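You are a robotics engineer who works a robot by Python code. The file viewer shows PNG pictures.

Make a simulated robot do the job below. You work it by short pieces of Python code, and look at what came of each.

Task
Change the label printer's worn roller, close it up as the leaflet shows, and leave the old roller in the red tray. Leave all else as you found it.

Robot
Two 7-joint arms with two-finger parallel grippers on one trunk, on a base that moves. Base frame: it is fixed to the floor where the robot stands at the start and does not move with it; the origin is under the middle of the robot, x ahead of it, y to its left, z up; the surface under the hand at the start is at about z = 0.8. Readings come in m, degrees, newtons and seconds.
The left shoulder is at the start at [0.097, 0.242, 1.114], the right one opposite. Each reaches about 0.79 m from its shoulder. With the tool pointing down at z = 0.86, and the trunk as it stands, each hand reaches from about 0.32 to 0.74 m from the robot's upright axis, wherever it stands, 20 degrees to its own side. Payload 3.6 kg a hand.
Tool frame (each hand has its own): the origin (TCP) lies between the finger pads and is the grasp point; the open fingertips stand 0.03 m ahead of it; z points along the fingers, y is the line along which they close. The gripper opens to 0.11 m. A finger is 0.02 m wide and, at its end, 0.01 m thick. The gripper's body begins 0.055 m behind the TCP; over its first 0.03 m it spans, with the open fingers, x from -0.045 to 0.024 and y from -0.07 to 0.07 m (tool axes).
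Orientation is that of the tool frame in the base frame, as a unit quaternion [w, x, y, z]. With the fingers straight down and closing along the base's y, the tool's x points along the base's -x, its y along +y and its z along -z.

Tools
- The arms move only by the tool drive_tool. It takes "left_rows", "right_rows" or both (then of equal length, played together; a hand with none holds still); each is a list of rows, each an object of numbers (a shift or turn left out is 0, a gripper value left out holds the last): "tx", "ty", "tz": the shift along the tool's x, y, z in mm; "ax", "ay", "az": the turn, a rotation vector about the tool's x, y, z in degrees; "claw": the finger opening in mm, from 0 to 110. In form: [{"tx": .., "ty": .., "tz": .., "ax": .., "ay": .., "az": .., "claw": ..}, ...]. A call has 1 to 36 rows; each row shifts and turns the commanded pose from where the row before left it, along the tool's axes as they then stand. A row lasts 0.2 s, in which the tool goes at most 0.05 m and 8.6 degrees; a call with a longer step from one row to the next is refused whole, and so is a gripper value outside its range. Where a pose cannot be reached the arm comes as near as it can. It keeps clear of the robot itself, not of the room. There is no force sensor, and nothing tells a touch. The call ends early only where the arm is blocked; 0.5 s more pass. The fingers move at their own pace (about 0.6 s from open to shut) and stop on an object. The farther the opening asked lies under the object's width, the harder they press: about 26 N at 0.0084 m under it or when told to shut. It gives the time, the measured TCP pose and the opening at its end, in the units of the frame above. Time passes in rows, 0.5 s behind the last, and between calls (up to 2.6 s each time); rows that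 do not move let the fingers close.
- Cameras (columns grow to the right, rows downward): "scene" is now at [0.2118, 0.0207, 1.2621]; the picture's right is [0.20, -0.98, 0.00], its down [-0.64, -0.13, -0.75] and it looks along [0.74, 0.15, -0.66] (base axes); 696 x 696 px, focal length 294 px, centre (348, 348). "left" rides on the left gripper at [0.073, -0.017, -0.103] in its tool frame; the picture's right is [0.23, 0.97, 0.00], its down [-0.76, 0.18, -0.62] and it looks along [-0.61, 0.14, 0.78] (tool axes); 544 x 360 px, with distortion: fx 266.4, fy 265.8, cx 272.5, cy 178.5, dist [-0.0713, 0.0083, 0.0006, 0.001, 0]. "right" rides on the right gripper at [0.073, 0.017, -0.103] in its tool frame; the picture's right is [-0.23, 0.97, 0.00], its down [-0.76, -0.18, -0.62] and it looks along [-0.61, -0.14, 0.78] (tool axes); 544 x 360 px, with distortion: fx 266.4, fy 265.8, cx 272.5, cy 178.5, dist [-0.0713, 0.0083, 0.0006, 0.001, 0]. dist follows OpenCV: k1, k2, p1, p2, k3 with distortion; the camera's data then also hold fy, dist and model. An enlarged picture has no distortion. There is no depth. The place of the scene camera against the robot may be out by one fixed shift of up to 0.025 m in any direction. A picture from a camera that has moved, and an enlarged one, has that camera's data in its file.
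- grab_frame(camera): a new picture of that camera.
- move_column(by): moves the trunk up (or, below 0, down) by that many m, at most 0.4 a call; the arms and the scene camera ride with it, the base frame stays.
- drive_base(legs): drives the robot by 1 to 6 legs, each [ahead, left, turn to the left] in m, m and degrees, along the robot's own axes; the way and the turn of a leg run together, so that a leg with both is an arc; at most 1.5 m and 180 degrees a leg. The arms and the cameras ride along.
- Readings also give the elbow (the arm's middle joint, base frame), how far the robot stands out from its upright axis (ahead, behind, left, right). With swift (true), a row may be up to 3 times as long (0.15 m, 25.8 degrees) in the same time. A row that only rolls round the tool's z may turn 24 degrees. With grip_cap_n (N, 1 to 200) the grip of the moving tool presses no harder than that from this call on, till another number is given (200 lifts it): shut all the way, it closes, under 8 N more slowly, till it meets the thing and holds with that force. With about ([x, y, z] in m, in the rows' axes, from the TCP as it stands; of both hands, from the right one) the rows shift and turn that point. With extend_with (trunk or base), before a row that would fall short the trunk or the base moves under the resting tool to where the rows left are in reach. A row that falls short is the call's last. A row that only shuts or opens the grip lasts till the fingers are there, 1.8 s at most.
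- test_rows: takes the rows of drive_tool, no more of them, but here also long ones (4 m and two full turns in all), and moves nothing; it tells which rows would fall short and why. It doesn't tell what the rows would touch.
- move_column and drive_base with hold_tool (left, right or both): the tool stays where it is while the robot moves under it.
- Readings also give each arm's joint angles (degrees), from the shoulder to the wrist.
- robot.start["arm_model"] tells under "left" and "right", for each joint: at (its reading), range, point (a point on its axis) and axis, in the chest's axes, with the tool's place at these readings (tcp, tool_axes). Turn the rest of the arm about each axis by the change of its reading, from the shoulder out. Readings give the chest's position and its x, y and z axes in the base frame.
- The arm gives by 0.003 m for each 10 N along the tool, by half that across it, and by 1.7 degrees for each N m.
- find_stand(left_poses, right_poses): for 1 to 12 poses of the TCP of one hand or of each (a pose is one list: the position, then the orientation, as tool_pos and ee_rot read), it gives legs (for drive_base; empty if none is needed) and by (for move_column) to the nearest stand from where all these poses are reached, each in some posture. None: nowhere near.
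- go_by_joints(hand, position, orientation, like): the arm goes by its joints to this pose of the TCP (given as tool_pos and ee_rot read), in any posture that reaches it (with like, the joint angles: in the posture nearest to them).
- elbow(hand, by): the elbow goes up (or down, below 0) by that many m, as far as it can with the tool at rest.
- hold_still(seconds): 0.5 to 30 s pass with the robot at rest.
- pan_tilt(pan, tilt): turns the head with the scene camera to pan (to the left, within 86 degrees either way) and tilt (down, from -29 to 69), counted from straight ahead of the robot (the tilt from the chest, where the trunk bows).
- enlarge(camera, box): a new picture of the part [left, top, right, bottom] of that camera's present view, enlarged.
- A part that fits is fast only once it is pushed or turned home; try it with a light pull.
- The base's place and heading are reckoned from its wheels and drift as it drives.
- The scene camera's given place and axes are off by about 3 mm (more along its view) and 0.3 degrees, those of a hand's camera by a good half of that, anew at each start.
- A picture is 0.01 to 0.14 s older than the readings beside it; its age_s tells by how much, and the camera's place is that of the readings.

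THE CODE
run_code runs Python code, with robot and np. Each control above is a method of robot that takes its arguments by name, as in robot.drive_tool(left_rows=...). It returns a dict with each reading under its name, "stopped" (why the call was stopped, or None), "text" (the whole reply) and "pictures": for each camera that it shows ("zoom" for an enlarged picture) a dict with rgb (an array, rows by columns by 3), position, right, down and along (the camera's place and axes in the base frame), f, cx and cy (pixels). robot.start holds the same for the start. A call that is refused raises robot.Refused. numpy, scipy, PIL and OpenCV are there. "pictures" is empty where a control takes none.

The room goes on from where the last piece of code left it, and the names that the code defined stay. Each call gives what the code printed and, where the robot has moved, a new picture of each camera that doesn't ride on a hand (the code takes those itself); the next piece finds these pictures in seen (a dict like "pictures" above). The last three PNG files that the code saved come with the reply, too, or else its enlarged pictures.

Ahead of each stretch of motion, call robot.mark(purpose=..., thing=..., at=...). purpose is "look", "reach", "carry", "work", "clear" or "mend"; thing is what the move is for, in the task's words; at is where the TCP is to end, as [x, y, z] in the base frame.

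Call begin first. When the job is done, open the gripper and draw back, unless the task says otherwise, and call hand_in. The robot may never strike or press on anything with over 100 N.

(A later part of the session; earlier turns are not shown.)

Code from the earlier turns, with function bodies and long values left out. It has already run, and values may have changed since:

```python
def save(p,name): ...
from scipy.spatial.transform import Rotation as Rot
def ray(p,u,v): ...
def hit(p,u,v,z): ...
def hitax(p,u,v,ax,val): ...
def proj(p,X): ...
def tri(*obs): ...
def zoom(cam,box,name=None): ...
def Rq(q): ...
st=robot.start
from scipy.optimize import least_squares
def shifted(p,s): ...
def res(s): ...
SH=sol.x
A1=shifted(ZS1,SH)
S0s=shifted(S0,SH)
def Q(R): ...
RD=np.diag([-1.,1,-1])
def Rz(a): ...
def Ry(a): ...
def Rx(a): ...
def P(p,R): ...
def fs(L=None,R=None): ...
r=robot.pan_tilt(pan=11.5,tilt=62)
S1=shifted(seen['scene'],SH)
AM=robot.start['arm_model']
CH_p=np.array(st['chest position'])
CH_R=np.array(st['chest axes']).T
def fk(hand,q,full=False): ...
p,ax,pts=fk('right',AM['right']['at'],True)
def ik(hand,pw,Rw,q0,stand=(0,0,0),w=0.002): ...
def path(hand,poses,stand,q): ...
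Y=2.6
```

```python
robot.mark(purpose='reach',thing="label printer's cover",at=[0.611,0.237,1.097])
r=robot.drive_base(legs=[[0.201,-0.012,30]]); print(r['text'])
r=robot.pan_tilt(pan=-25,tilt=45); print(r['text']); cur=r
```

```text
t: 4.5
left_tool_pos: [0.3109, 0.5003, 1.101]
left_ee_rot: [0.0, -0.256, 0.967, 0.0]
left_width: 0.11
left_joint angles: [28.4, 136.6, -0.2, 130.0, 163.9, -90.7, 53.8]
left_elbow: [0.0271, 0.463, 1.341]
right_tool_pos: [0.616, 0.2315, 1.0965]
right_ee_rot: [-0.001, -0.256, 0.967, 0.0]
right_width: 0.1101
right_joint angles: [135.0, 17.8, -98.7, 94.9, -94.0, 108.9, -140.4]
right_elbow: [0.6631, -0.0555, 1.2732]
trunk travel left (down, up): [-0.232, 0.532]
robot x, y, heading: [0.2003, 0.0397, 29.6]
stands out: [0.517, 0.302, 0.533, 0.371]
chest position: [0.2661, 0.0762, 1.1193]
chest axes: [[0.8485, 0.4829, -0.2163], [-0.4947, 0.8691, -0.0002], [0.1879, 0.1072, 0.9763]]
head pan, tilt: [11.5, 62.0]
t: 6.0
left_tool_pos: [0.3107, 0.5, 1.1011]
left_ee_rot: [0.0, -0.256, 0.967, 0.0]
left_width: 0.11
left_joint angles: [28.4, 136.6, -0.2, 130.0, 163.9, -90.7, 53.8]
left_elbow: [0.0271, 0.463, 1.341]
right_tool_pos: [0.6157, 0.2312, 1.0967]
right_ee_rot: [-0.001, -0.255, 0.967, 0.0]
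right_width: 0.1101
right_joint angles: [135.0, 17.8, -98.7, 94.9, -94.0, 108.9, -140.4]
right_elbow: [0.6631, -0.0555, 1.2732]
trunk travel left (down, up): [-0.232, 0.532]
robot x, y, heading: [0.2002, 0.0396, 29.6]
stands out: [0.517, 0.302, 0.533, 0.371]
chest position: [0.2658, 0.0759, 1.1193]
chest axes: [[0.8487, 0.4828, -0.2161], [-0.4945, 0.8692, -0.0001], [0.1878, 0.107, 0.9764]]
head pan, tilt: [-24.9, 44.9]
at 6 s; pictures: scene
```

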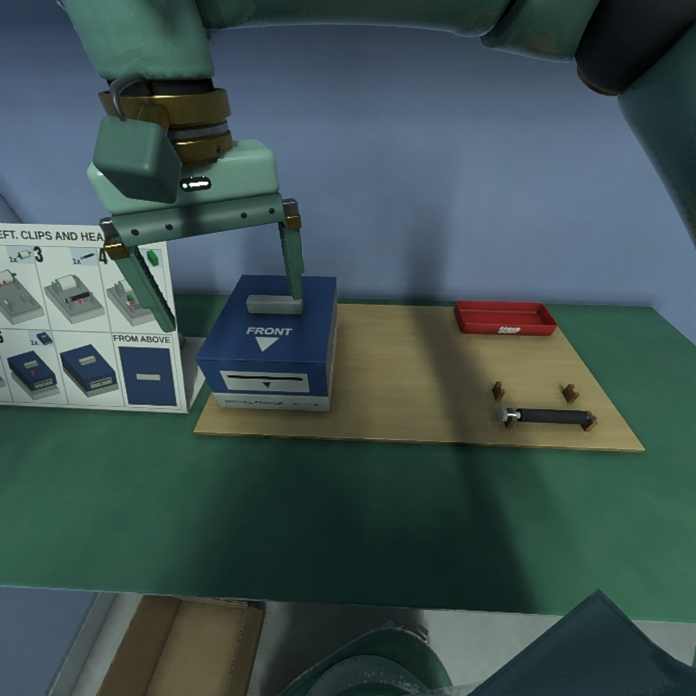

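```python
S2=seen['scene']; print({k:v for k,v in S2.items() if k!='rgb'})
R1=robot.grab_frame(camera='right')['pictures']['right']; save(R1,'a.png')
Z2a=zoom('scene',[185,260,355,430],'b.png')
Z2b=zoom('right',[150,60,400,225],'c.png')
```

```text
{'position': array([0.3928, 0.1012, 1.2552]), 'right': array([ 8.170e-02, -9.967e-01,  3.000e-04]), 'down': array([-0.7039, -0.058 , -0.7079]), 'along': array([ 0.7055,  0.0576, -0.7063]), 'f': 294.3, 'cx': 348.0, 'cy': 348.0, 'age_s': 0.076}
at 6 s; pictures: a.png, b.png, c.png
```

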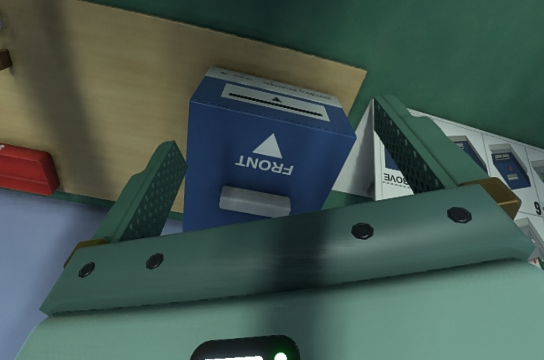

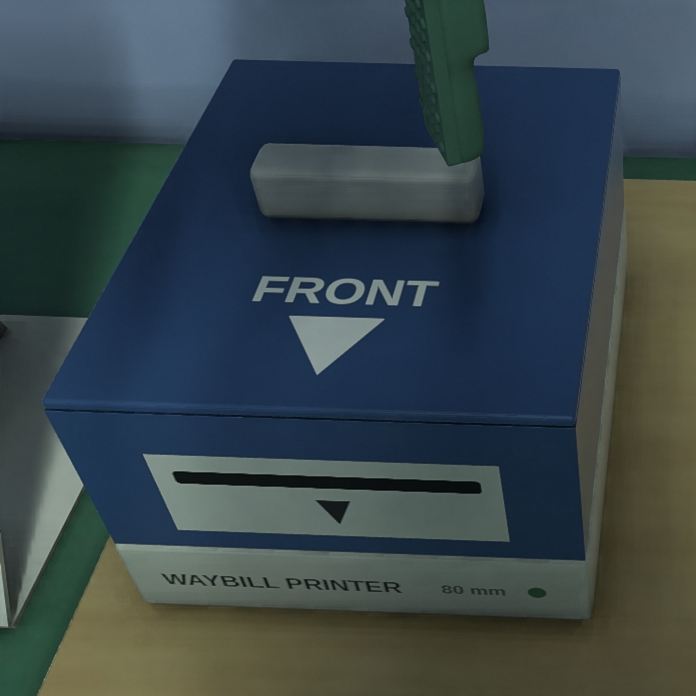

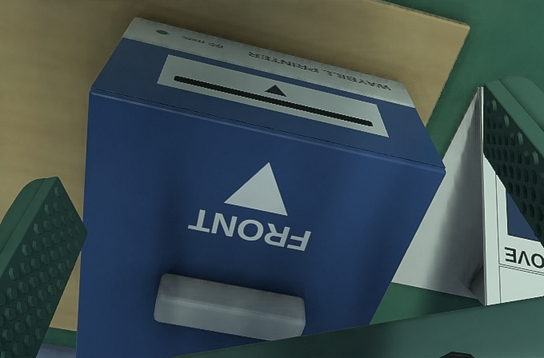

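```python
SH2=Rz(29.6)@SH
B=shifted(Z2a,SH2)
for n,s,h,a in [('tip',(318,375),(269,162),(305,305)),('tl',(289,316),(287,215),(288,266)),('tr',(385,319),(224,201),(366,272)),('small tip',(340,524),(276,85),(314,447)),('lab TL',(143,454),(388,137),(159,365)),('lab TR',(499,466),(157,83),(447,393)),('dot',(537,593),(162,33),(477,533)),('seamL',(45,409),(444,168),(85,317)),('seamR',(576,427),(90,91),(511,355)),('botR',(587,619),(136,17),(524,568))]:
    print(n,tri((B,*s),(Z2b,*h)),tri((B,*s),(Z2b,*h),(A1,*a)))
print('board corner',tri((shifted(S2,SH2),194,433),(Z2b,470,26)), hit(Z2b,470,26,0.808))
Rr=Rq(cur['right_ee_rot']); pr=np.array(cur['right_tool_pos'])
print([proj(B,pr+Rr@np.array([sx*0.009,-0.0565,0.03])) for sx in (1,-1)])
print('leaflet corner',tri((S0s,222,210),(shifted(S2,SH2),165,228)),tri((S0s,222,350),(shifted(S2,SH2),187,412)))
```

```text
tip (array([0.6804, 0.252 , 0.9403]), [0.0006, 0.0006]) (array([0.6796, 0.2531, 0.9405]), [0.0008, 0.0019, 0.0026])
tl (array([0.7087, 0.271 , 0.9414]), [0.0007, 0.0007]) (array([0.7083, 0.2723, 0.9409]), [0.0007, 0.002, 0.0026])
tr (array([0.7096, 0.235 , 0.9417]), [0.0005, 0.0005]) (array([0.7086, 0.2359, 0.9421]), [0.0008, 0.0017, 0.0024])
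small tip (array([0.6636, 0.2517, 0.8759]), [0.0008, 0.0008]) (array([0.6628, 0.2526, 0.8762]), [0.0005, 0.002, 0.0024])
lab TL (array([0.6596, 0.3152, 0.9154]), [0.0009, 0.0009]) (array([0.6599, 0.3172, 0.9137]), [0.0005, 0.0023, 0.0027])
lab TR (array([0.6662, 0.1867, 0.9137]), [0.0008, 0.0008]) (array([0.6653, 0.1878, 0.914 ]), [0.0006, 0.0021, 0.0026])
dot (array([0.6662, 0.1783, 0.8354]), [0.0015, 0.0015]) (array([0.6651, 0.1796, 0.836 ]), [0.0005, 0.0029, 0.0029])
seamL (array([0.6587, 0.3431, 0.9376]), [0.0009, 0.0009]) (array([0.66  , 0.3463, 0.9346]), [0.0009, 0.0024, 0.0029])
seamR (array([0.6706, 0.1579, 0.9332]), [0.0015, 0.0015]) (array([0.6687, 0.1592, 0.935 ]), [0.001, 0.0029, 0.0028])
botR (array([0.6669, 0.1588, 0.8179]), [0.0015, 0.0015]) (array([0.6671, 0.1596, 0.816 ]), [0.0006, 0.0026, 0.0021])
board corner (array([0.6123, 0.3731, 0.8096]), [0.001, 0.001]) [0.61302812 0.37282065 0.808     ]
[array([455.88410857, 167.02106291]), array([434.73498866, 130.12968885])]
leaflet corner (array([0.7986, 0.4095, 1.0668]), [0.0021, 0.0021]) (array([0.6513, 0.4077, 0.806 ]), [0.0011, 0.0011])
at 6 s; pictures: none, as the robot has not moved
```

```python
zt=0.940
c=[hit(B,*uv,zt) for uv in [(44,402),(577,420),(620,69),(233,59)]]; print(np.round(c,4),np.mean(c,0))
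print('yaw',np.degrees(np.arctan2(*(c[2]-c[1])[[1,0]])),np.degrees(np.arctan2(*(c[3]-c[0])[[1,0]])),np.degrees(np.arctan2(*(c[0]-c[1])[[1,0]]))-90)
print('hb scene',[hit(B,*uv,zt).round(4) for uv in [(266,219),(477,223)]])
print('hb hand',[hit(Z2b,*uv,zt).round(4) for uv in [(303,296),(163,274)]])
for zh in (0.962,0.965):
  print('ht scene',[hit(B,*uv,zh).round(4) for uv in [(251,175),(483,180),(265,143)]])
  print('ht hand',[hit(Z2b,*uv,zh).round(4) for uv in [(305,321),(157,296),(153,319),(302,340)]])
```

```text
[[0.6595 0.3439 0.94  ]
 [0.6664 0.1577 0.94  ]
 [0.8915 0.1676 0.94  ]
 [0.8852 0.3541 0.94  ]] [0.77564134 0.25583279 0.94      ]
yaw 2.5259195796223612 2.6012811039726906 2.1000183003780677
hb scene [array([0.7658, 0.2992, 0.94  ]), array([0.7703, 0.2128, 0.94  ])]
hb hand [array([0.7655, 0.2992, 0.94  ]), array([0.7727, 0.2117, 0.94  ])]
ht scene [array([0.7658, 0.3   , 0.962 ]), array([0.77  , 0.2079, 0.962 ]), array([0.7876, 0.3014, 0.962 ])]
ht hand [array([0.7656, 0.2993, 0.962 ]), array([0.7708, 0.2111, 0.962 ]), array([0.7899, 0.2119, 0.962 ]), array([0.7817, 0.3029, 0.962 ])]
ht scene [array([0.7618, 0.2979, 0.965 ]), array([0.7661, 0.2068, 0.965 ]), array([0.7834, 0.2993, 0.965 ])]
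ht hand [array([0.7628, 0.2982, 0.965 ]), array([0.768 , 0.2111, 0.965 ]), array([0.7868, 0.2119, 0.965 ]), array([0.7787, 0.3017, 0.965 ])]
at 6 s; pictures: none, as the robot has not moved
```

```python
def state(r=None):
    r=r or cur
    return np.array(r['right_tool_pos'],float),Rq(r['right_ee_rot'])
def plan(p0,R0,wps,v=0.04,w=8.0,blend=0.03,claw0=None,claw=None,cspan=(0,1),ease=1.5):
    # wps: list of (pos,R); rounded corners, eased ends
    Ps=[np.array(p0,float)]+[np.array(p,float) for p,_ in wps]; Rs=[R0]+[R for _,R in wps]
    V=[np.r_[p,Rot.from_matrix(R@R0.T).as_rotvec()] for p,R in zip(Ps,Rs)]
    pts=[V[0]]
    for i in range(1,len(V)-1):
        a,b,c=V[i-1],V[i],V[i+1]
        bl=blend[i-1] if hasattr(blend,'__len__') else blend
        fa=min(0.5,bl/max(1e-6,np.linalg.norm((b-a)[:3]))); fc=min(0.5,bl/max(1e-6,np.linalg.norm((c-b)[:3])))
        s=b+(a-b)*fa; e=b+(c-b)*fc
        for t in np.linspace(0,1,12): pts.append((1-t)**2*s+2*t*(1-t)*b+t*t*e)
    pts.append(V[-1]); pts=np.array(pts); d=np.diff(pts,axis=0)
    ds=np.maximum(np.linalg.norm(d[:,:3],axis=1)/v,np.degrees(np.linalg.norm(d[:,3:],axis=1))/w)+1e-9
    S=np.r_[0,np.cumsum(ds)]; N=max(1,int(np.ceil(S[-1]+ease)))
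    tt=np.linspace(0,N,400); vel=np.minimum(1,np.minimum(tt,N-tt)/max(ease,1e-3)); ss=np.r_[0,np.cumsum((vel[1:]+vel[:-1])/2)]; ss*=S[-1]/ss[-1]
    rows=[];pp=Ps[0];Rp=R0
    for k in range(1,N+1):
        s=np.interp(k,tt,ss); x=np.array([np.interp(s,S,pts[:,j]) for j in range(6)])
        Rn=Rot.from_rotvec(x[3:]).as_matrix()@R0
        t=Rp.T@(x[:3]-pp)*1000; a=np.degrees(Rot.from_matrix(Rp.T@Rn).as_rotvec())
        row=dict(tx=t[0],ty=t[1],tz=t[2],ax=a[0],ay=a[1],az=a[2]); row={k_:round(float(v_),4) for k_,v_ in row.items()}
        if claw is not None:
            f=np.clip((k/N-cspan[0])/(cspan[1]-cspan[0]),0,1)
            if f>0: row['claw']=float(np.clip(claw0+(claw-claw0)*f,0,110))
        rows.append(row); pp=x[:3];Rp=Rn
    return rows
def show(r):
    p,R=state(r); e=Rot.from_matrix(R@RD.T).as_euler('zyx',degrees=True)
    print('t',r['t'],'stopped',r['stopped'],'pos',p,'yaw,tiltY,tiltX',e.round(2),'w',r['right_width'],'q',r['right_joint angles'],'chest',r['chest position'],'base',r['robot x, y, heading'])
def go(wps,claw=None,pre=[],post=[],frm=None,test=False,cap=None,**kw):
    global cur,cmd
    p0,R0=frm if frm is not None else state()
    rows=list(pre)+plan(p0,R0,wps,claw0=min(110,cur['right_width']*1000),claw=claw,**kw)+list(post)
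    if test:
        print(len(rows),robot.test_rows(right_rows=rows)['text']); return rows
    k={} if cap is None else {'grip_cap_n':cap}
    cur=robot.drive_tool(right_rows=rows,**k); cmd=(np.array(wps[-1][0],float),wps[-1][1]); show(cur)
    print('  err mm',((state()[0]-cmd[0])*1000).round(1),'rows',len(rows))
    if cur['stopped']: print(cur['text'])
    return cur
def grip(w,cap=None):
    global cur
    k={} if cap is None else {'grip_cap_n':cap}
    cur=robot.drive_tool(right_rows=[{'claw':w}],**k); show(cur); return cur
def hand(name=None):
    p=robot.grab_frame(camera='right')['pictures']['right']
    if name: save(p,name)
    return p
Y=2.5
RX=Rz(Y-90)@RD; RY=Rz(Y)@RD
go([([0.778,0.256,1.03],RX)],claw=50,test=True)
robot.mark(purpose='reach',thing="label printer's cover",at=[0.778,0.256,0.974])
go([([0.778,0.256,1.03],RX)],claw=50)
H1=hand('a.png'); Z3=zoom('right',[150,30,400,210],'b.png')
```

```text
17 every row is in reach
t 10.3 stopped None pos [0.7776 0.2564 1.0308] yaw,tiltY,tiltX [-8.732e+01 -2.500e-01 -8.000e-02] w 0.0499 q [122.6, 13.3, -106.3, 62.3, -102.6, 108.5, -51.8] chest [0.2659, 0.0759, 1.1193] base [0.2002, 0.0396, 29.6]
  err mm [-0.4  0.4  0.8] rows 17
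at 10 s; pictures: scene, a.png, b.png
```

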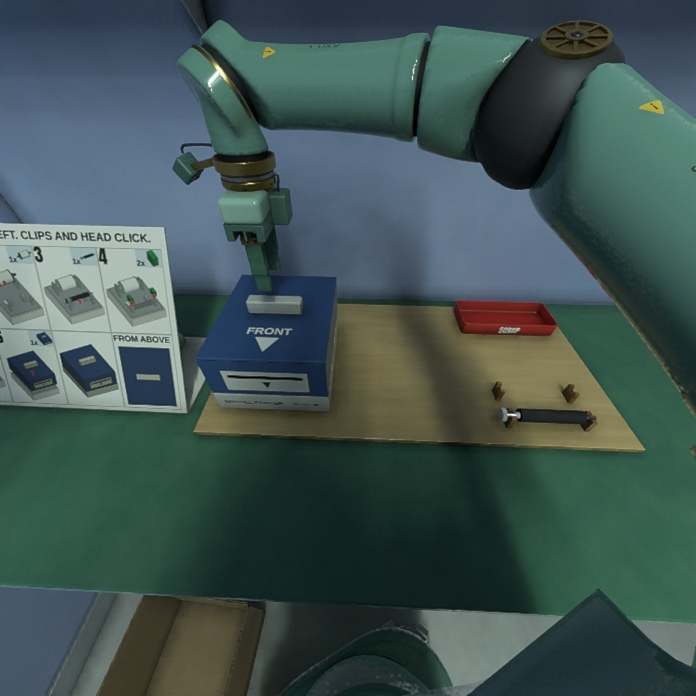

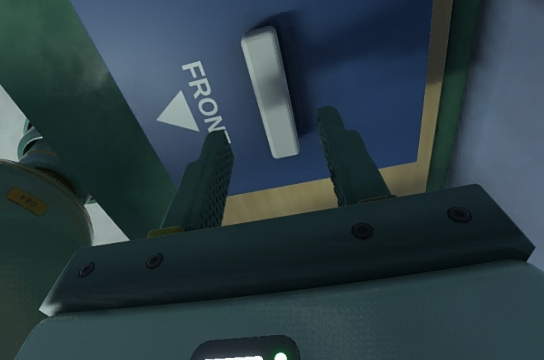

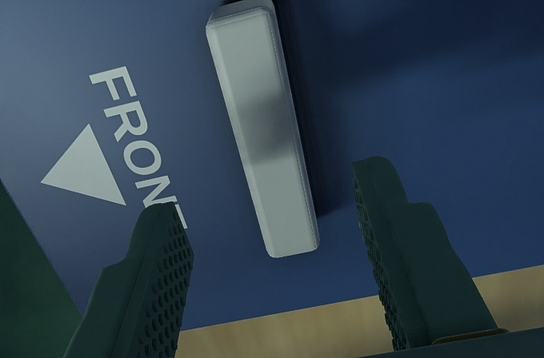

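```python
for n,s,h,a in [('tip',(318,375),(269,162),(40,182)),('tl',(289,316),(287,215),(90,123)),('tr',(385,319),(224,201),(126,206))]:
    print(n,tri((Z2b,*h),(Z3,*a)),tri((B,*s),(Z2b,*h),(Z3,*a)))
for zh in (0.960,0.964):
    c=[hit(Z3,*uv,zh) for uv in [(206,26),(271,7),(320,250),(270,259)]]; print(zh,np.round(c,4),np.mean(c,0).round(4))
print(tri((Z3,206,26),(Z2b,305,321)),tri((Z3,270,259),(Z2b,157,296)),tri((Z3,320,250),(Z2b,153,319)))
```

```text
tip (array([0.6811, 0.2519, 0.9396]), [0.0002, 0.0002]) (array([0.6809, 0.2522, 0.9396]), [0.0006, 0.0006, 0.0001])
tl (array([0.7108, 0.2713, 0.9387]), [0.0002, 0.0002]) (array([0.7106, 0.2717, 0.9391]), [0.0009, 0.0007, 0.0003])
tr (array([0.7119, 0.2348, 0.9389]), [0.0001, 0.0001]) (array([0.7117, 0.2353, 0.9394]), [0.0009, 0.0005, 0.0006])
0.96 [[0.7664 0.2996 0.96  ]
 [0.7871 0.3011 0.96  ]
 [0.7915 0.2109 0.96  ]
 [0.7705 0.2102 0.96  ]] [0.7789 0.2555 0.96  ]
0.964 [[0.767  0.3003 0.964 ]
 [0.7872 0.3017 0.964 ]
 [0.7915 0.2135 0.964 ]
 [0.771  0.2129 0.964 ]] [0.7792 0.2571 0.964 ]
(array([0.7666, 0.2998, 0.961 ]), [0.0, 0.0]) (array([0.7708, 0.2113, 0.9618]), [0.0002, 0.0002]) (array([0.7914, 0.2117, 0.9608]), [0.0003, 0.0003])
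at 10 s; pictures: none, as the robot has not moved
```

```python
Y=2.55
RX=Rz(Y-90)@RD; RY=Rz(Y)@RD
go([([0.779,0.2558,0.9725],RX)],claw=40,v=0.025)
grip(0)
COVER=state(); COVERcmd=cmd
H=hand('a.png'); Zc0=zoom('scene',[185,260,355,430],'b.png')
```

```text
t 11.5 stopped None pos [0.7788 0.2567 0.9734] yaw,tiltY,tiltX [-87.73   0.24  -0.09] w 0.0399 q [116.5, 14.5, -106.2, 65.1, -103.9, 102.2, -46.6] chest [0.2658, 0.0759, 1.1194] base [0.2002, 0.0396, 29.6]
  err mm [-0.2  0.9  0.9] rows 4
t 12.1 stopped None pos [0.7793 0.2571 0.9738] yaw,tiltY,tiltX [-87.24   0.16  -0.17] w 0.0218 q [116.5, 14.4, -106.3, 64.8, -103.9, 102.3, -47.3] chest [0.2659, 0.0759, 1.1193] base [0.2002, 0.0396, 29.6]
at 12 s; pictures: scene, a.png, b.png
```

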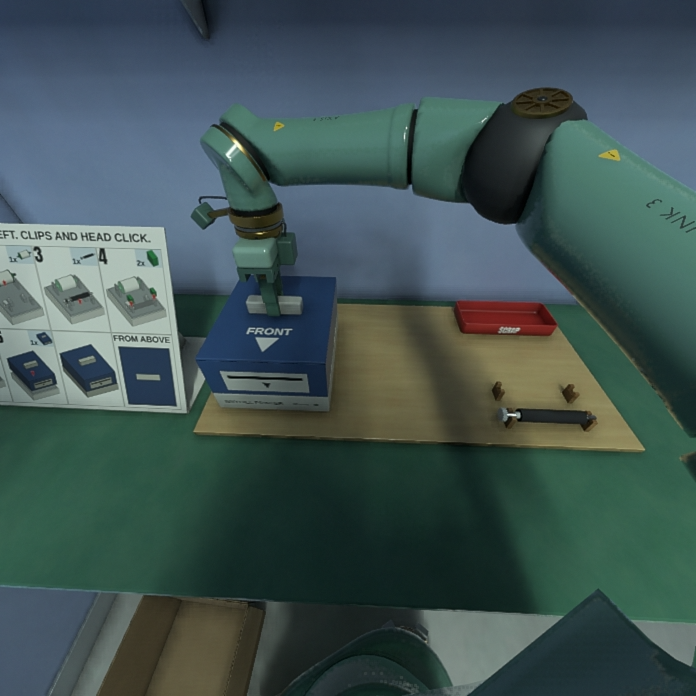

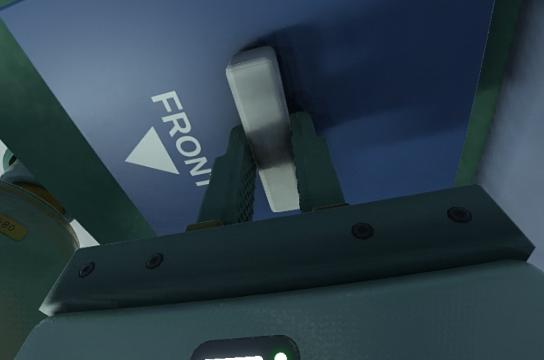

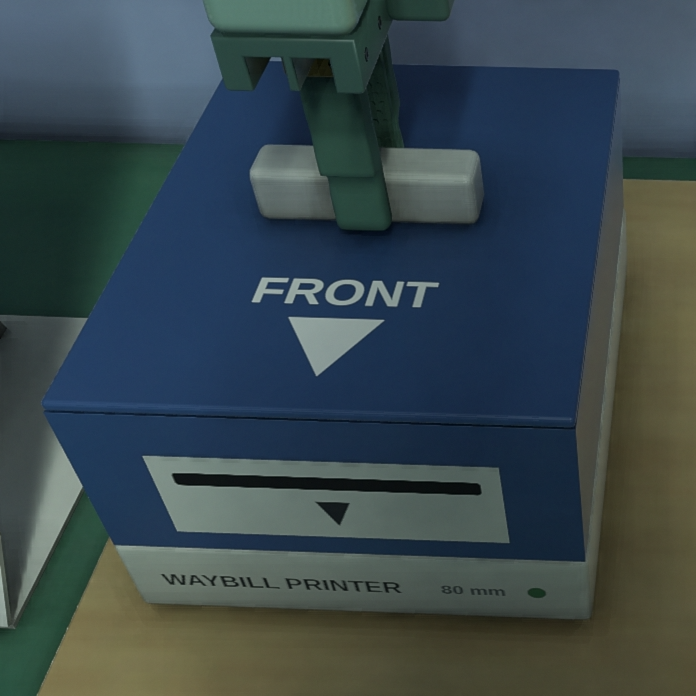

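```python
robot.mark(purpose='carry',thing="label printer's cover",at=[0.86,0.025,0.93])
p,R=state()
go([(p+[0,0,0.105],R)],v=0.022,ease=2)
H=hand('a.png'); Z=zoom('scene',[185,260,355,430],'b.png')
```

```text
t 14.0 stopped None pos [0.781  0.2547 1.0779] yaw,tiltY,tiltX [-87.24   0.24  -0.09] w 0.0219 q [127.3, 10.9, -107.8, 56.2, -100.8, 114.9, -58.8] chest [0.2663, 0.076, 1.1193] base [0.2002, 0.0396, 29.6]
  err mm [ 1.7 -2.4 -0.9] rows 7
at 14 s; pictures: scene, a.png, b.png
```

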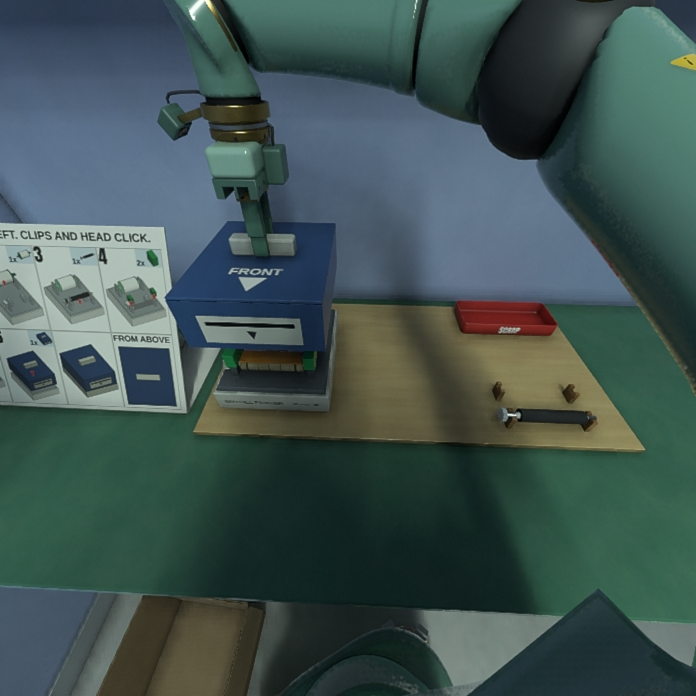

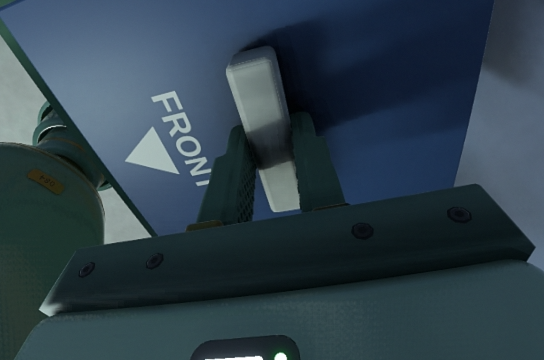

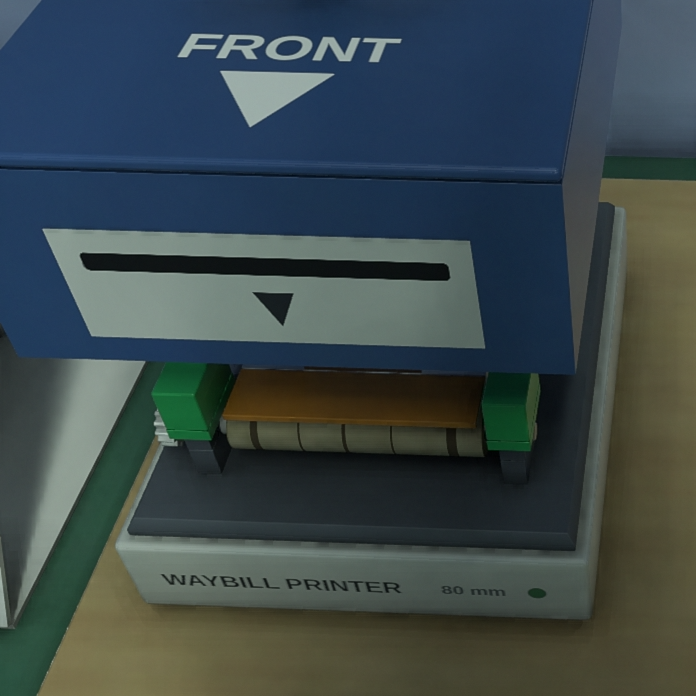

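```python
def plane_hit(p,u,v,P0,n):
    o,d=ray(p,u,v); return o+d*((np.array(P0)-o)@n)/(d@n)
ex=Rz(Y)@np.array([1.,0,0]); ey=Rz(Y)@np.array([0,1.,0])
F0=np.array([0.6636,0.2517,0.8759])
for uv in [(117,543),(586,560),(147,603),(587,619),(350,553),(350,611)]: print(uv,plane_hit(B,*uv,F0,ex).round(4))
for uv in [(123,38),(136,17),(415,107),(406,83)]: print(uv,plane_hit(Z2b,*uv,F0,ex).round(4))
S2s=shifted(S2,SH2)
print([hit(S2s,*uv,0.81).round(3) for uv in [(195,433),(644,448),(338,304),(454,307),(460,333),(550,336),(498,401),(570,402),(509,428),(588,429)]])
print(tri((S0s,581,402),(S2s,644,448)))
go([([0.86,0.025,1.078],R),([0.86,0.025,0.935],R)],test=True,blend=0.04);
```

```text
(117, 543) [0.6595 0.3448 0.8583]
(586, 560) [0.6677 0.1587 0.8566]
(147, 603) [0.6594 0.3457 0.8162]
(587, 619) [0.6677 0.1603 0.8148]
(350, 553) [0.6636 0.2522 0.8564]
(350, 611) [0.6632 0.2599 0.8151]
(123, 38) [0.6678 0.158  0.8618]
(136, 17) [0.6678 0.1577 0.8186]
(415, 107) [0.6595 0.3437 0.8568]
(406, 83) [0.6594 0.3463 0.8141]
[array([0.612, 0.372, 0.81 ]), array([ 0.645, -0.341,  0.81 ]), array([0.979, 0.177, 0.81 ]), array([ 0.99 , -0.107,  0.81 ]), array([ 0.895, -0.104,  0.81 ]), array([ 0.901, -0.298,  0.81 ]), array([ 0.716, -0.137,  0.81 ]), array([ 0.725, -0.264,  0.81 ]), array([ 0.663, -0.141,  0.81 ]), array([ 0.672, -0.27 ,  0.81 ])]
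(array([ 0.6399, -0.3328,  0.8174]), [0.0004, 0.0004])
11 every row is in reach
at 14 s; pictures: scene
```

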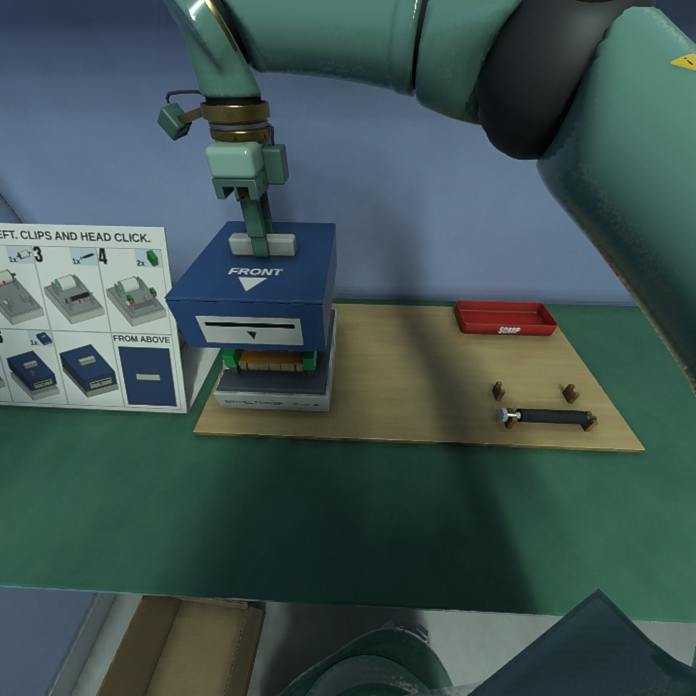

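```python
robot.mark(purpose='carry',thing="label printer's cover",at=[0.85,0.025,0.929])
Rc=COVER[1]
go([([0.85,0.025,1.078],Rc),([0.85,0.025,0.934],Rc)],blend=0.035,v=0.035,ease=2)
Z=zoom('scene',[320,270,500,420],'b.png'); H=hand('a.png')
```

```text
t 16.9 stopped None pos [0.847  0.0251 0.9331] yaw,tiltY,tiltX [-87.73   0.24  -0.09] w 0.0219 q [119.7, 51.6, -113.7, 89.0, -108.2, 96.4, -57.5] chest [0.2663, 0.0758, 1.1193] base [0.2002, 0.0396, 29.6]
  err mm [-3.   0.1 -0.9] rows 13
at 17 s; pictures: scene, b.png, a.png
```

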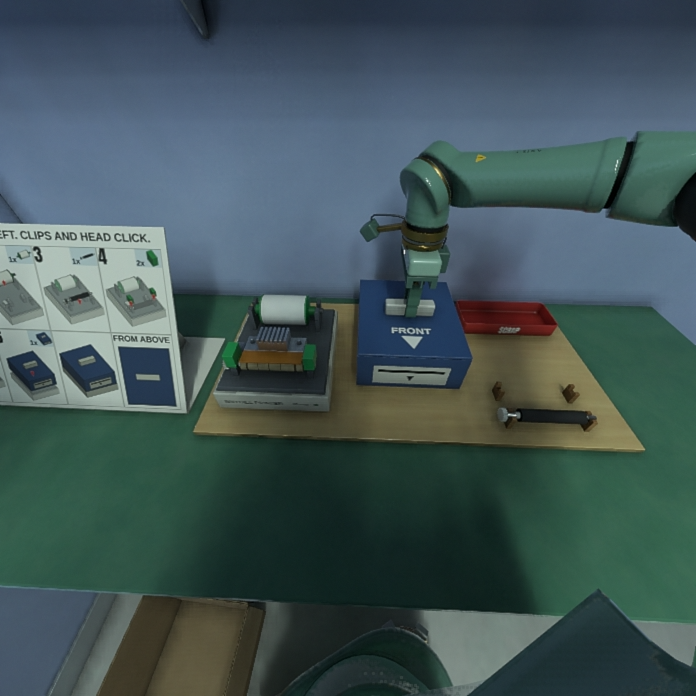

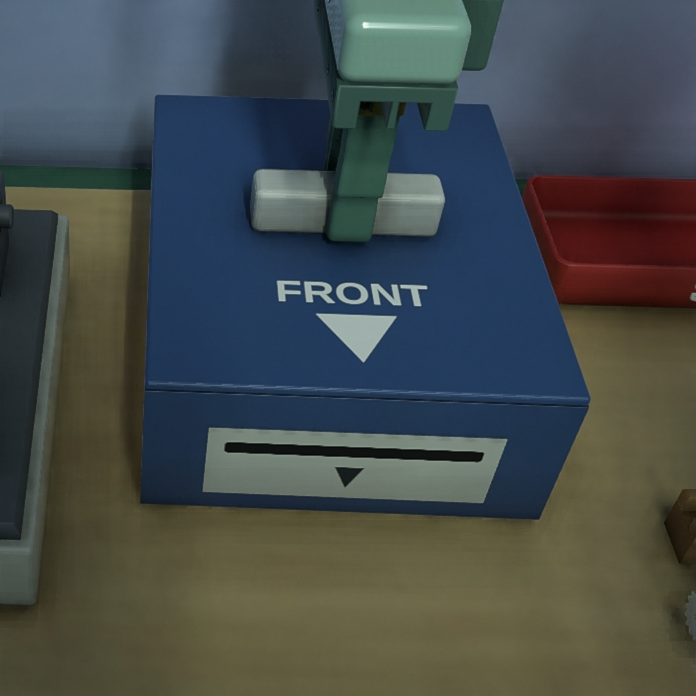

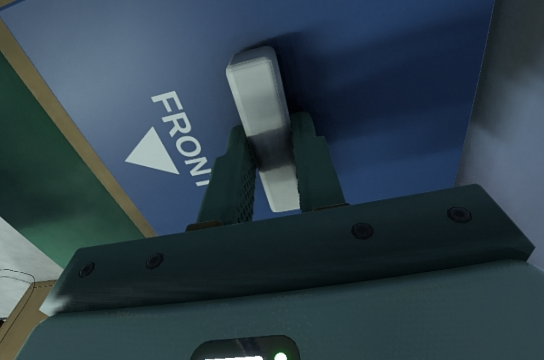

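```python
def T(p,R):
    M=np.eye(4); M[:3,:3]=R; M[:3,3]=p; return M
def E(e): return Rot.from_euler('zyx',e,degrees=True).as_matrix()@RD
m0=T([0.6157,0.2312,1.0967],Rq([-0.001,-0.255,0.967,0]))
m1=T([0.7776,0.2564,1.0308],E([-87.32,-0.25,-0.08])); m2=T([0.7788,0.2567,0.9734],E([-87.73,0.24,-0.09])); m2b=T(*COVER)
m3=T([0.781,0.2547,1.0779],E([-87.24,0.24,-0.09])); m4=T(*state())
inv=np.linalg.inv
r1=inv(m0)@T([0.778,0.256,1.03],Rz(2.5-90)@RD); r2=r1@inv(m1)@T([0.779,0.2558,0.9725],RX)
r3=r2@inv(m2b)@T(COVER[0]+[0,0,0.105],COVER[1]); r4=r3@inv(m3)@T([0.85,0.025,0.934],Rc)
LOG=[(np.eye(4),m0),(r1,m1),(r2,m2),(r3,m3),(r4,m4)]; REL=r4
def fitT0(log,verbose=True):
    def mk(x): return T(m0[:3,3]+x[:3],Rot.from_rotvec(x[3:]).as_matrix()@m0[:3,:3])
    def f(x):
        o=[]
        for r_,m in log:
            c=mk(x)@r_; o+=list((m[:3,3]-c[:3,3])/0.0007)+list(np.degrees(Rot.from_matrix(m[:3,:3]@c[:3,:3].T).as_rotvec())/0.2)
        return o
    s=least_squares(f,np.zeros(6),x_scale=0.001)
    if verbose: print((s.fun.reshape(-1,6)*[.7,.7,.7,.2,.2,.2]).round(2), s.x)
    return mk(s.x)
T0=fitT0(LOG)
def eul(R): return Rot.from_matrix(R@RD.T).as_euler('zyx',degrees=True).round(2)
for r_,_ in LOG: c=T0@r_; print(c[:3,3].round(4),eul(c[:3,:3]))
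```

```text
[[-0.16 -0.16 -0.81  0.07  0.04 -0.06]
 [-0.59  0.15 -0.1  -0.02 -0.21  0.12]
 [-0.57  1.04  0.81 -0.11  0.03 -0.16]
 [ 1.54 -0.63  0.31 -0.1   0.03  0.33]
 [-0.21 -0.4  -0.21 -0.03  0.11 -0.16]] [ 0.00016471  0.00015702  0.00081065 -0.00114008 -0.0007024   0.00103972]
[0.6159 0.2314 1.0975] [29.61  0.07 -0.09]
[0.7782 0.2562 1.0309] [-8.744e+01 -4.000e-02 -7.000e-02]
[0.7794 0.2557 0.9726] [-8.757e+01  2.100e-01  2.000e-02]
[0.7795 0.2553 1.0776] [-8.757e+01  2.100e-01  2.000e-02]
[0.8472 0.0255 0.9333] [-8.758e+01  1.300e-01 -6.000e-02]
at 17 s; pictures: none, as the robot has not moved
```

```python
def CMD():
    c=T0@REL; return c[:3,3].copy(),c[:3,:3].copy()
def rows_rel(rows):
    M=np.eye(4)
    for r_ in rows:
        M=M@T(np.array([r_.get(k,0) for k in('tx','ty','tz')])/1000,Rot.from_rotvec([r_.get(k,0) for k in('ax','ay','az')],degrees=True).as_matrix())
    return M
def send(rows,cap=None,log=False):
    global cur,REL
    k={} if cap is None else {'grip_cap_n':cap}
    cur=robot.drive_tool(right_rows=rows,**k); REL=REL@rows_rel(rows); show(cur)
    c=CMD(); m=state()
    print('  cmd',c[0].round(4),eul(c[1]),'meas-cmd mm',((m[0]-c[0])*1000).round(1),'rows',len(rows))
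    if log: LOG.append((REL.copy(),T(*m)))
    if cur['stopped']: print(cur['text'])
    return cur
def go(wps,claw=None,pre=[],post=[],test=False,cap=None,log=False,claw0=None,**kw):
    c=T0@REL@rows_rel(pre)
    if claw0 is None:
        claw0=min(110,cur['right_width']*1000)
        for r_ in pre: claw0=r_.get('claw',claw0)
    rows=list(pre)+plan(c[:3,3],c[:3,:3],wps,claw0=claw0,claw=claw,**kw)+list(post)
    if test:
        print(len(rows),robot.test_rows(right_rows=rows)['text']); return rows
    return send(rows,cap,log)
def grip(w,cap=None): return send([{'claw':w}],cap)
p,R=CMD()
go([(p+[0,0,-0.006],R)],v=0.004,ease=1)
Z=zoom('scene',[320,270,500,420],'b.png'); Z4=zoom('scene',[210,285,345,420],'a.png')
```

```text
t 17.8 stopped None pos [0.847  0.0253 0.927 ] yaw,tiltY,tiltX [-87.73   0.24  -0.09] w 0.0219 q [119.0, 51.4, -113.7, 88.9, -108.3, 95.7, -57.2] chest [0.2662, 0.0758, 1.1193] base [0.2002, 0.0396, 29.6]
  cmd [0.8472 0.0255 0.9273] [-8.758e+01  1.300e-01 -6.000e-02] meas-cmd mm [-0.2 -0.2 -0.3] rows 3
at 18 s; pictures: scene, b.png, a.png
```

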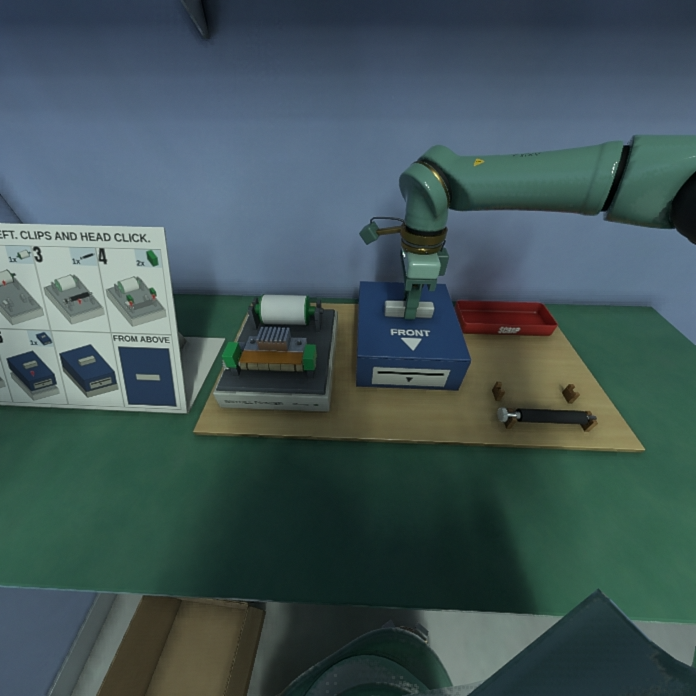

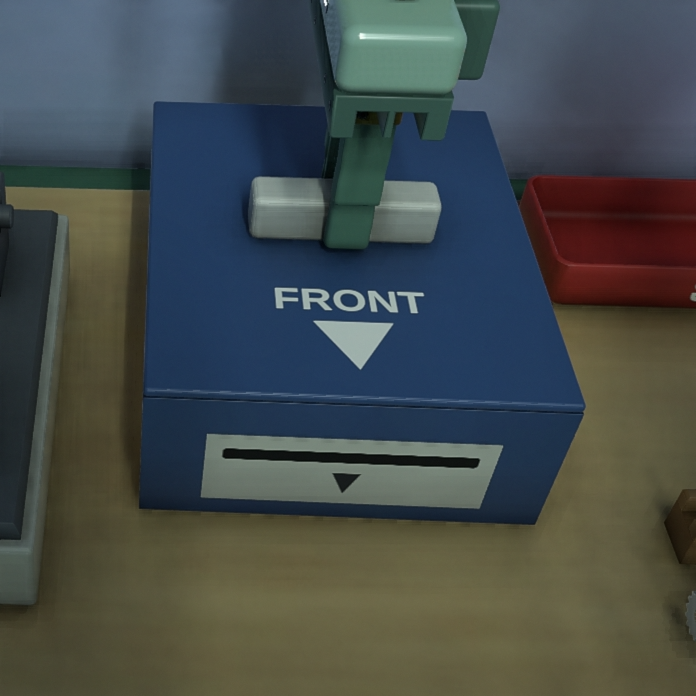

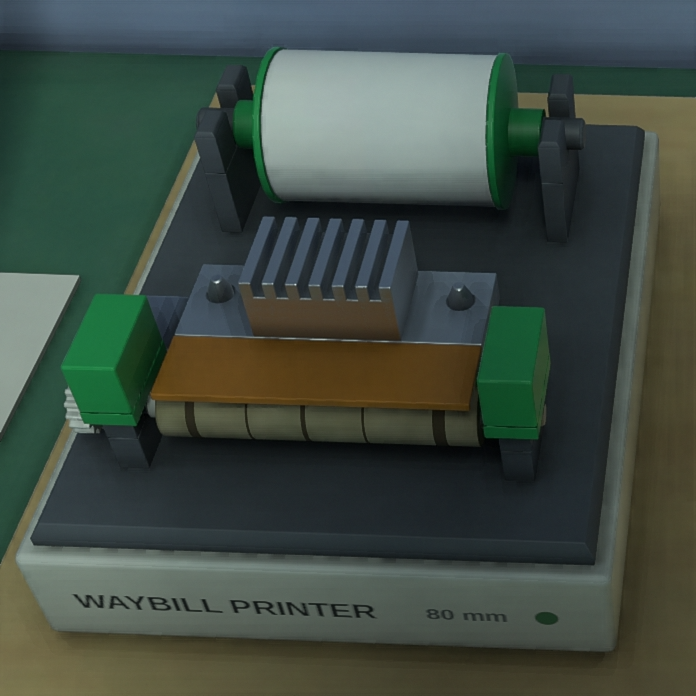

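```python
p,R=CMD()
go([(p+[0,0,-0.003],R)],v=0.004,ease=0.2)
Z=zoom('scene',[320,270,500,420],'b.png')
Z4=shifted(Z4,SH2)
for z in (0.92,0.925,0.93):
    c=[hit(Z4,*uv,z) for uv in [(238,285),(393,288),(409,221),(264,217)]]; print('sink',z,np.round(c,4),np.mean(c,0).round(4))
for z in (0.905,0.91):
    for uvs in ([(62,367),(116,369),(145,295),(94,294)],[(477,380),(540,381),(545,308),(491,306)]):
        c=[hit(Z4,*uv,z) for uv in uvs]; print('clip',z,np.round(c,4),np.mean(c,0).round(4))
print('deck',[hit(Z4,*uv,0.863).round(4) for uv in [(121,466),(150,467),(502,477),(534,479),(37,527),(590,545)]])
```

```text
t 18.2 stopped None pos [0.8473 0.0255 0.927 ] yaw,tiltY,tiltX [-87.73   0.16  -0.17] w 0.0219 q [118.8, 51.3, -113.6, 88.6, -108.2, 95.7, -57.3] chest [0.2658, 0.0772, 1.1189] base [0.2002, 0.0396, 29.6]
  cmd [0.8472 0.0255 0.9243] [-8.758e+01  1.300e-01 -6.000e-02] meas-cmd mm [0.1 0.  2.7] rows 1
sink 0.92 [[0.7235 0.2799 0.92  ]
 [0.7261 0.2312 0.92  ]
 [0.7579 0.2333 0.92  ]
 [0.756  0.2812 0.92  ]] [0.7409 0.2564 0.92  ]
sink 0.925 [[0.7184 0.2772 0.925 ]
 [0.721  0.2293 0.925 ]
 [0.7523 0.2313 0.925 ]
 [0.7504 0.2784 0.925 ]] [0.7355 0.254  0.925 ]
sink 0.93 [[0.7134 0.2745 0.93  ]
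 [0.7159 0.2273 0.93  ]
 [0.7467 0.2293 0.93  ]
 [0.7448 0.2757 0.93  ]] [0.7302 0.2517 0.93  ]
clip 0.905 [[0.6981 0.3312 0.905 ]
 [0.6986 0.3142 0.905 ]
 [0.7316 0.3167 0.905 ]
 [0.7307 0.3334 0.905 ]] [0.7148 0.3238 0.905 ]
clip 0.905 [[0.7032 0.2019 0.905 ]
 [0.7044 0.1825 0.905 ]
 [0.7363 0.186  0.905 ]
 [0.7358 0.2036 0.905 ]] [0.7199 0.1935 0.905 ]
clip 0.91 [[0.6936 0.3279 0.91  ]
 [0.6941 0.3111 0.91  ]
 [0.7267 0.3135 0.91  ]
 [0.7258 0.33   0.91  ]] [0.7101 0.3206 0.91  ]
clip 0.91 [[0.6986 0.2004 0.91  ]
 [0.6998 0.1813 0.91  ]
 [0.7312 0.1848 0.91  ]
 [0.7307 0.2021 0.91  ]] [0.7151 0.1922 0.91  ]
deck [array([0.6939, 0.3227, 0.863 ]), array([0.6943, 0.3131, 0.863 ]), array([0.6996, 0.1976, 0.863 ]), array([0.6996, 0.187 , 0.863 ]), array([0.6675, 0.3403, 0.863 ]), array([0.6748, 0.1652, 0.863 ])]
at 18 s; pictures: scene, b.png
```

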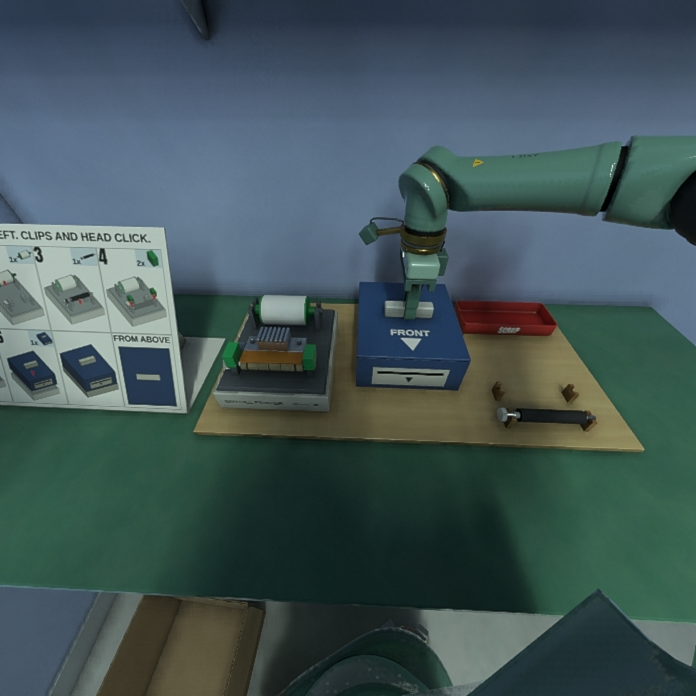

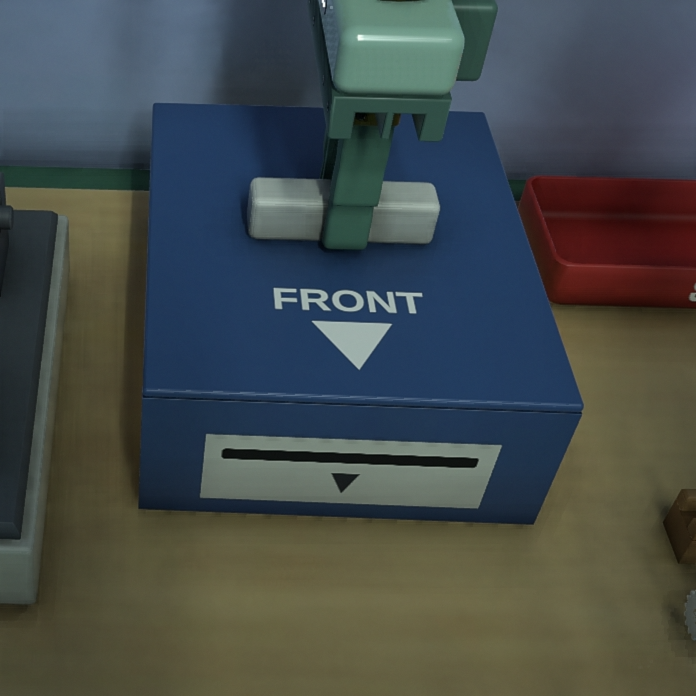

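```python
COVERPARK=state(); COVERPARKcmd=CMD()
robot.mark(purpose='clear',thing="label printer's cover",at=[0.847,0.0255,0.99])
grip(45)
robot.mark(purpose='reach',thing="print head",at=[0.738,0.255,0.935])
p,R=CMD()
go([([p[0],p[1],1.0],R),([0.738,0.255,1.0],RX),([0.738,0.255,0.985],RX)],claw=56,cspan=(0.4,1),blend=[0.035,0.02],log=True)
H2=hand('a.png'); Z5=zoom('right',[170,20,400,200],'b.png')
print(robot.start['pictures']['scene']['position'], seen['scene']['position'])
```

```text
t 19.0 stopped None pos [0.8461 0.0255 0.9237] yaw,tiltY,tiltX [-87.73   0.24  -0.09] w 0.0447 q [118.5, 51.5, -113.7, 89.0, -108.4, 95.2, -57.0] chest [0.2661, 0.0774, 1.1186] base [0.2001, 0.0396, 29.6]
  cmd [0.8472 0.0255 0.9243] [-8.758e+01  1.300e-01 -6.000e-02] meas-cmd mm [-1.1  0.  -0.6] rows 1
t 21.4 stopped None pos [0.7376 0.2532 0.9855] yaw,tiltY,tiltX [-87.25   0.33   0.15] w 0.0553 q [118.4, 16.8, -103.8, 76.1, -104.7, 102.5, -38.4] chest [0.2662, 0.0774, 1.1186] base [0.2002, 0.0396, 29.6]
  cmd [0.738 0.255 0.985] [-87.45  -0.    -0.  ] meas-cmd mm [-0.4 -1.8  0.5] rows 10
[0.2118 0.0207 1.2621] [0.3927 0.1009 1.2554]
at 21 s; pictures: scene, a.png, b.png
```

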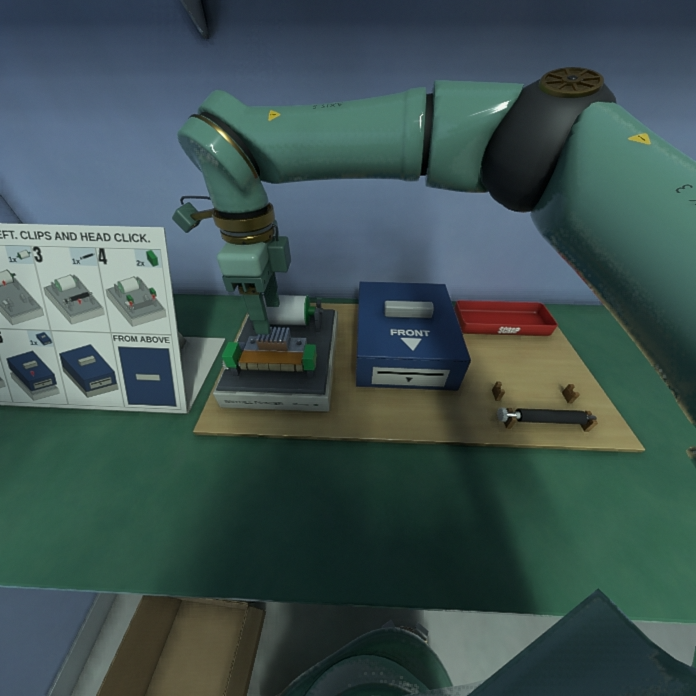

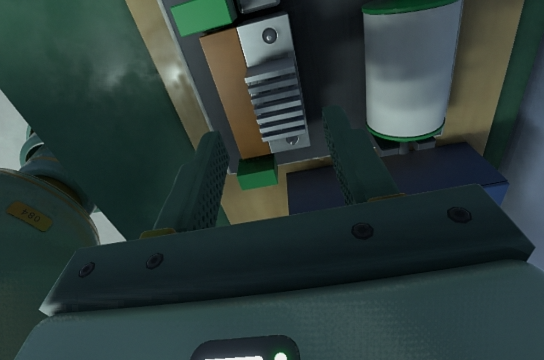

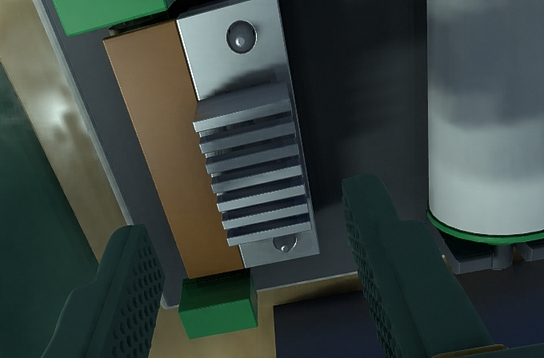

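```python
Z6=zoom('right',[160,0,310,100],'a.png'); Z7=zoom('right',[215,100,345,190],'b.png')
Z8=shifted(zoom('scene',[215,310,325,400],'c.png'),SH2)
for n,s,h in [('sinkFL',(238,285),(193,123)),('sinkFR',(393,288),(229,245)),('sinkBR',(409,221),(310,234)),('sinkBL',(264,217),(290,108)),('pinL',(219,279),(240,42)),('pinR',(461,286),(285,249)),('stripFL',(152,395),(104,40)),('stripFR',(469,406),(188,278)),('plateFL',(174,335),(177,19)),('plateBR',(497,273),(319,254)),('clipR FR',(540,381),(188,339)),('clipR BR',(545,308),(257,328)),('clipR FL',(477,380),(180,314)),('clipR BL',(491,306),(253,302))]:
    print(n,tri((Z4,*s),(Z5,*h)))
```

```text
sinkFL (array([0.7231, 0.2788, 0.9209]), [0.0007, 0.0007])
sinkFR (array([0.7258, 0.2312, 0.9203]), [0.0001, 0.0001])
sinkBR (array([0.7561, 0.2321, 0.9221]), [0.0006, 0.0006])
sinkBL (array([0.7542, 0.2789, 0.9226]), [0.0013, 0.0013])
pinL (array([0.7421, 0.2956, 0.9039]), [0.0, 0.0])
pinR (array([0.746 , 0.2156, 0.9033]), [0.0001, 0.0001])
stripFL (array([0.6964, 0.3037, 0.8967]), [0.0005, 0.0005])
stripFR (array([0.7002, 0.2044, 0.8965]), [0.0003, 0.0003])
plateFL (array([0.7224, 0.3053, 0.8971]), [0.0006, 0.0006])
plateBR (array([0.7601, 0.2067, 0.8969]), [0.0002, 0.0002])
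clipR FR (array([0.6965, 0.1811, 0.9128]), [0.0007, 0.0007])
clipR BR (array([0.7282, 0.1838, 0.9135]), [0.0005, 0.0005])
clipR FL (array([0.6961, 0.1986, 0.9139]), [0.0011, 0.0011])
clipR BL (array([0.7284, 0.2   , 0.9141]), [0.0017, 0.0017])
at 21 s; pictures: a.png, b.png, c.png
```

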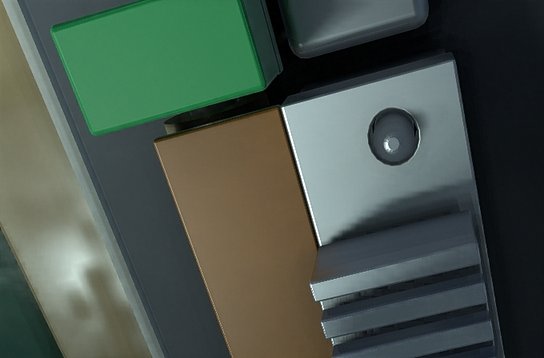

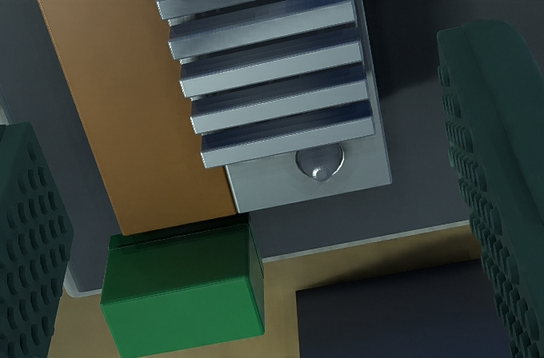

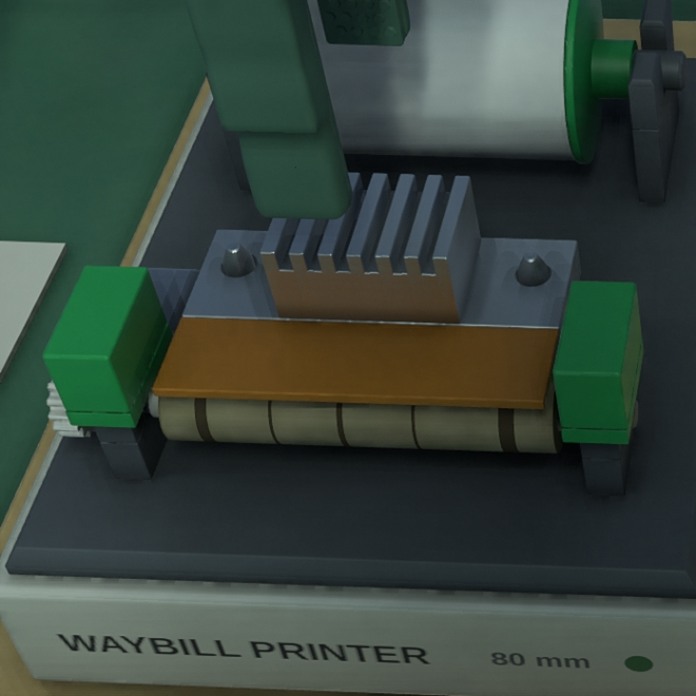

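```python
robot.mark(purpose='reach',thing="print head",at=[0.7398,0.2555,0.931])
go([([0.7398,0.2555,0.931],RX)],claw=44,v=0.022,log=True)
HEADcmd=CMD(); HEADfree=state()
Hh0=hand(); Zh0=zoom('right',[170,0,400,200])
grip(0)
HEAD=state()
Hh1=hand('a.png'); Zh1=zoom('right',[170,0,400,200],'b.png'); Zh1s=zoom('scene',[215,310,325,400],'c.png')
```

```text
t 22.6 stopped None pos [0.7383 0.2559 0.9313] yaw,tiltY,tiltX [-87.16   0.     0.16] w 0.0435 q [112.6, 16.8, -104.9, 76.7, -107.0, 96.8, -35.0] chest [0.2661, 0.0776, 1.1187] base [0.2002, 0.0396, 29.6]
  cmd [0.7398 0.2555 0.931 ] [-87.45  -0.    -0.  ] meas-cmd mm [-1.5  0.4  0.3] rows 4
t 23.5 stopped None pos [0.7404 0.2541 0.9308] yaw,tiltY,tiltX [-87.25   0.     0.16] w 0.0312 q [112.7, 16.9, -104.9, 76.7, -107.1, 96.8, -34.9] chest [0.2666, 0.0776, 1.1175] base [0.2002, 0.0396, 29.6]
  cmd [0.7398 0.2555 0.931 ] [-87.45  -0.    -0.  ] meas-cmd mm [ 0.6 -1.4 -0.2] rows 1
at 23 s; pictures: scene, a.png, b.png, c.png
```

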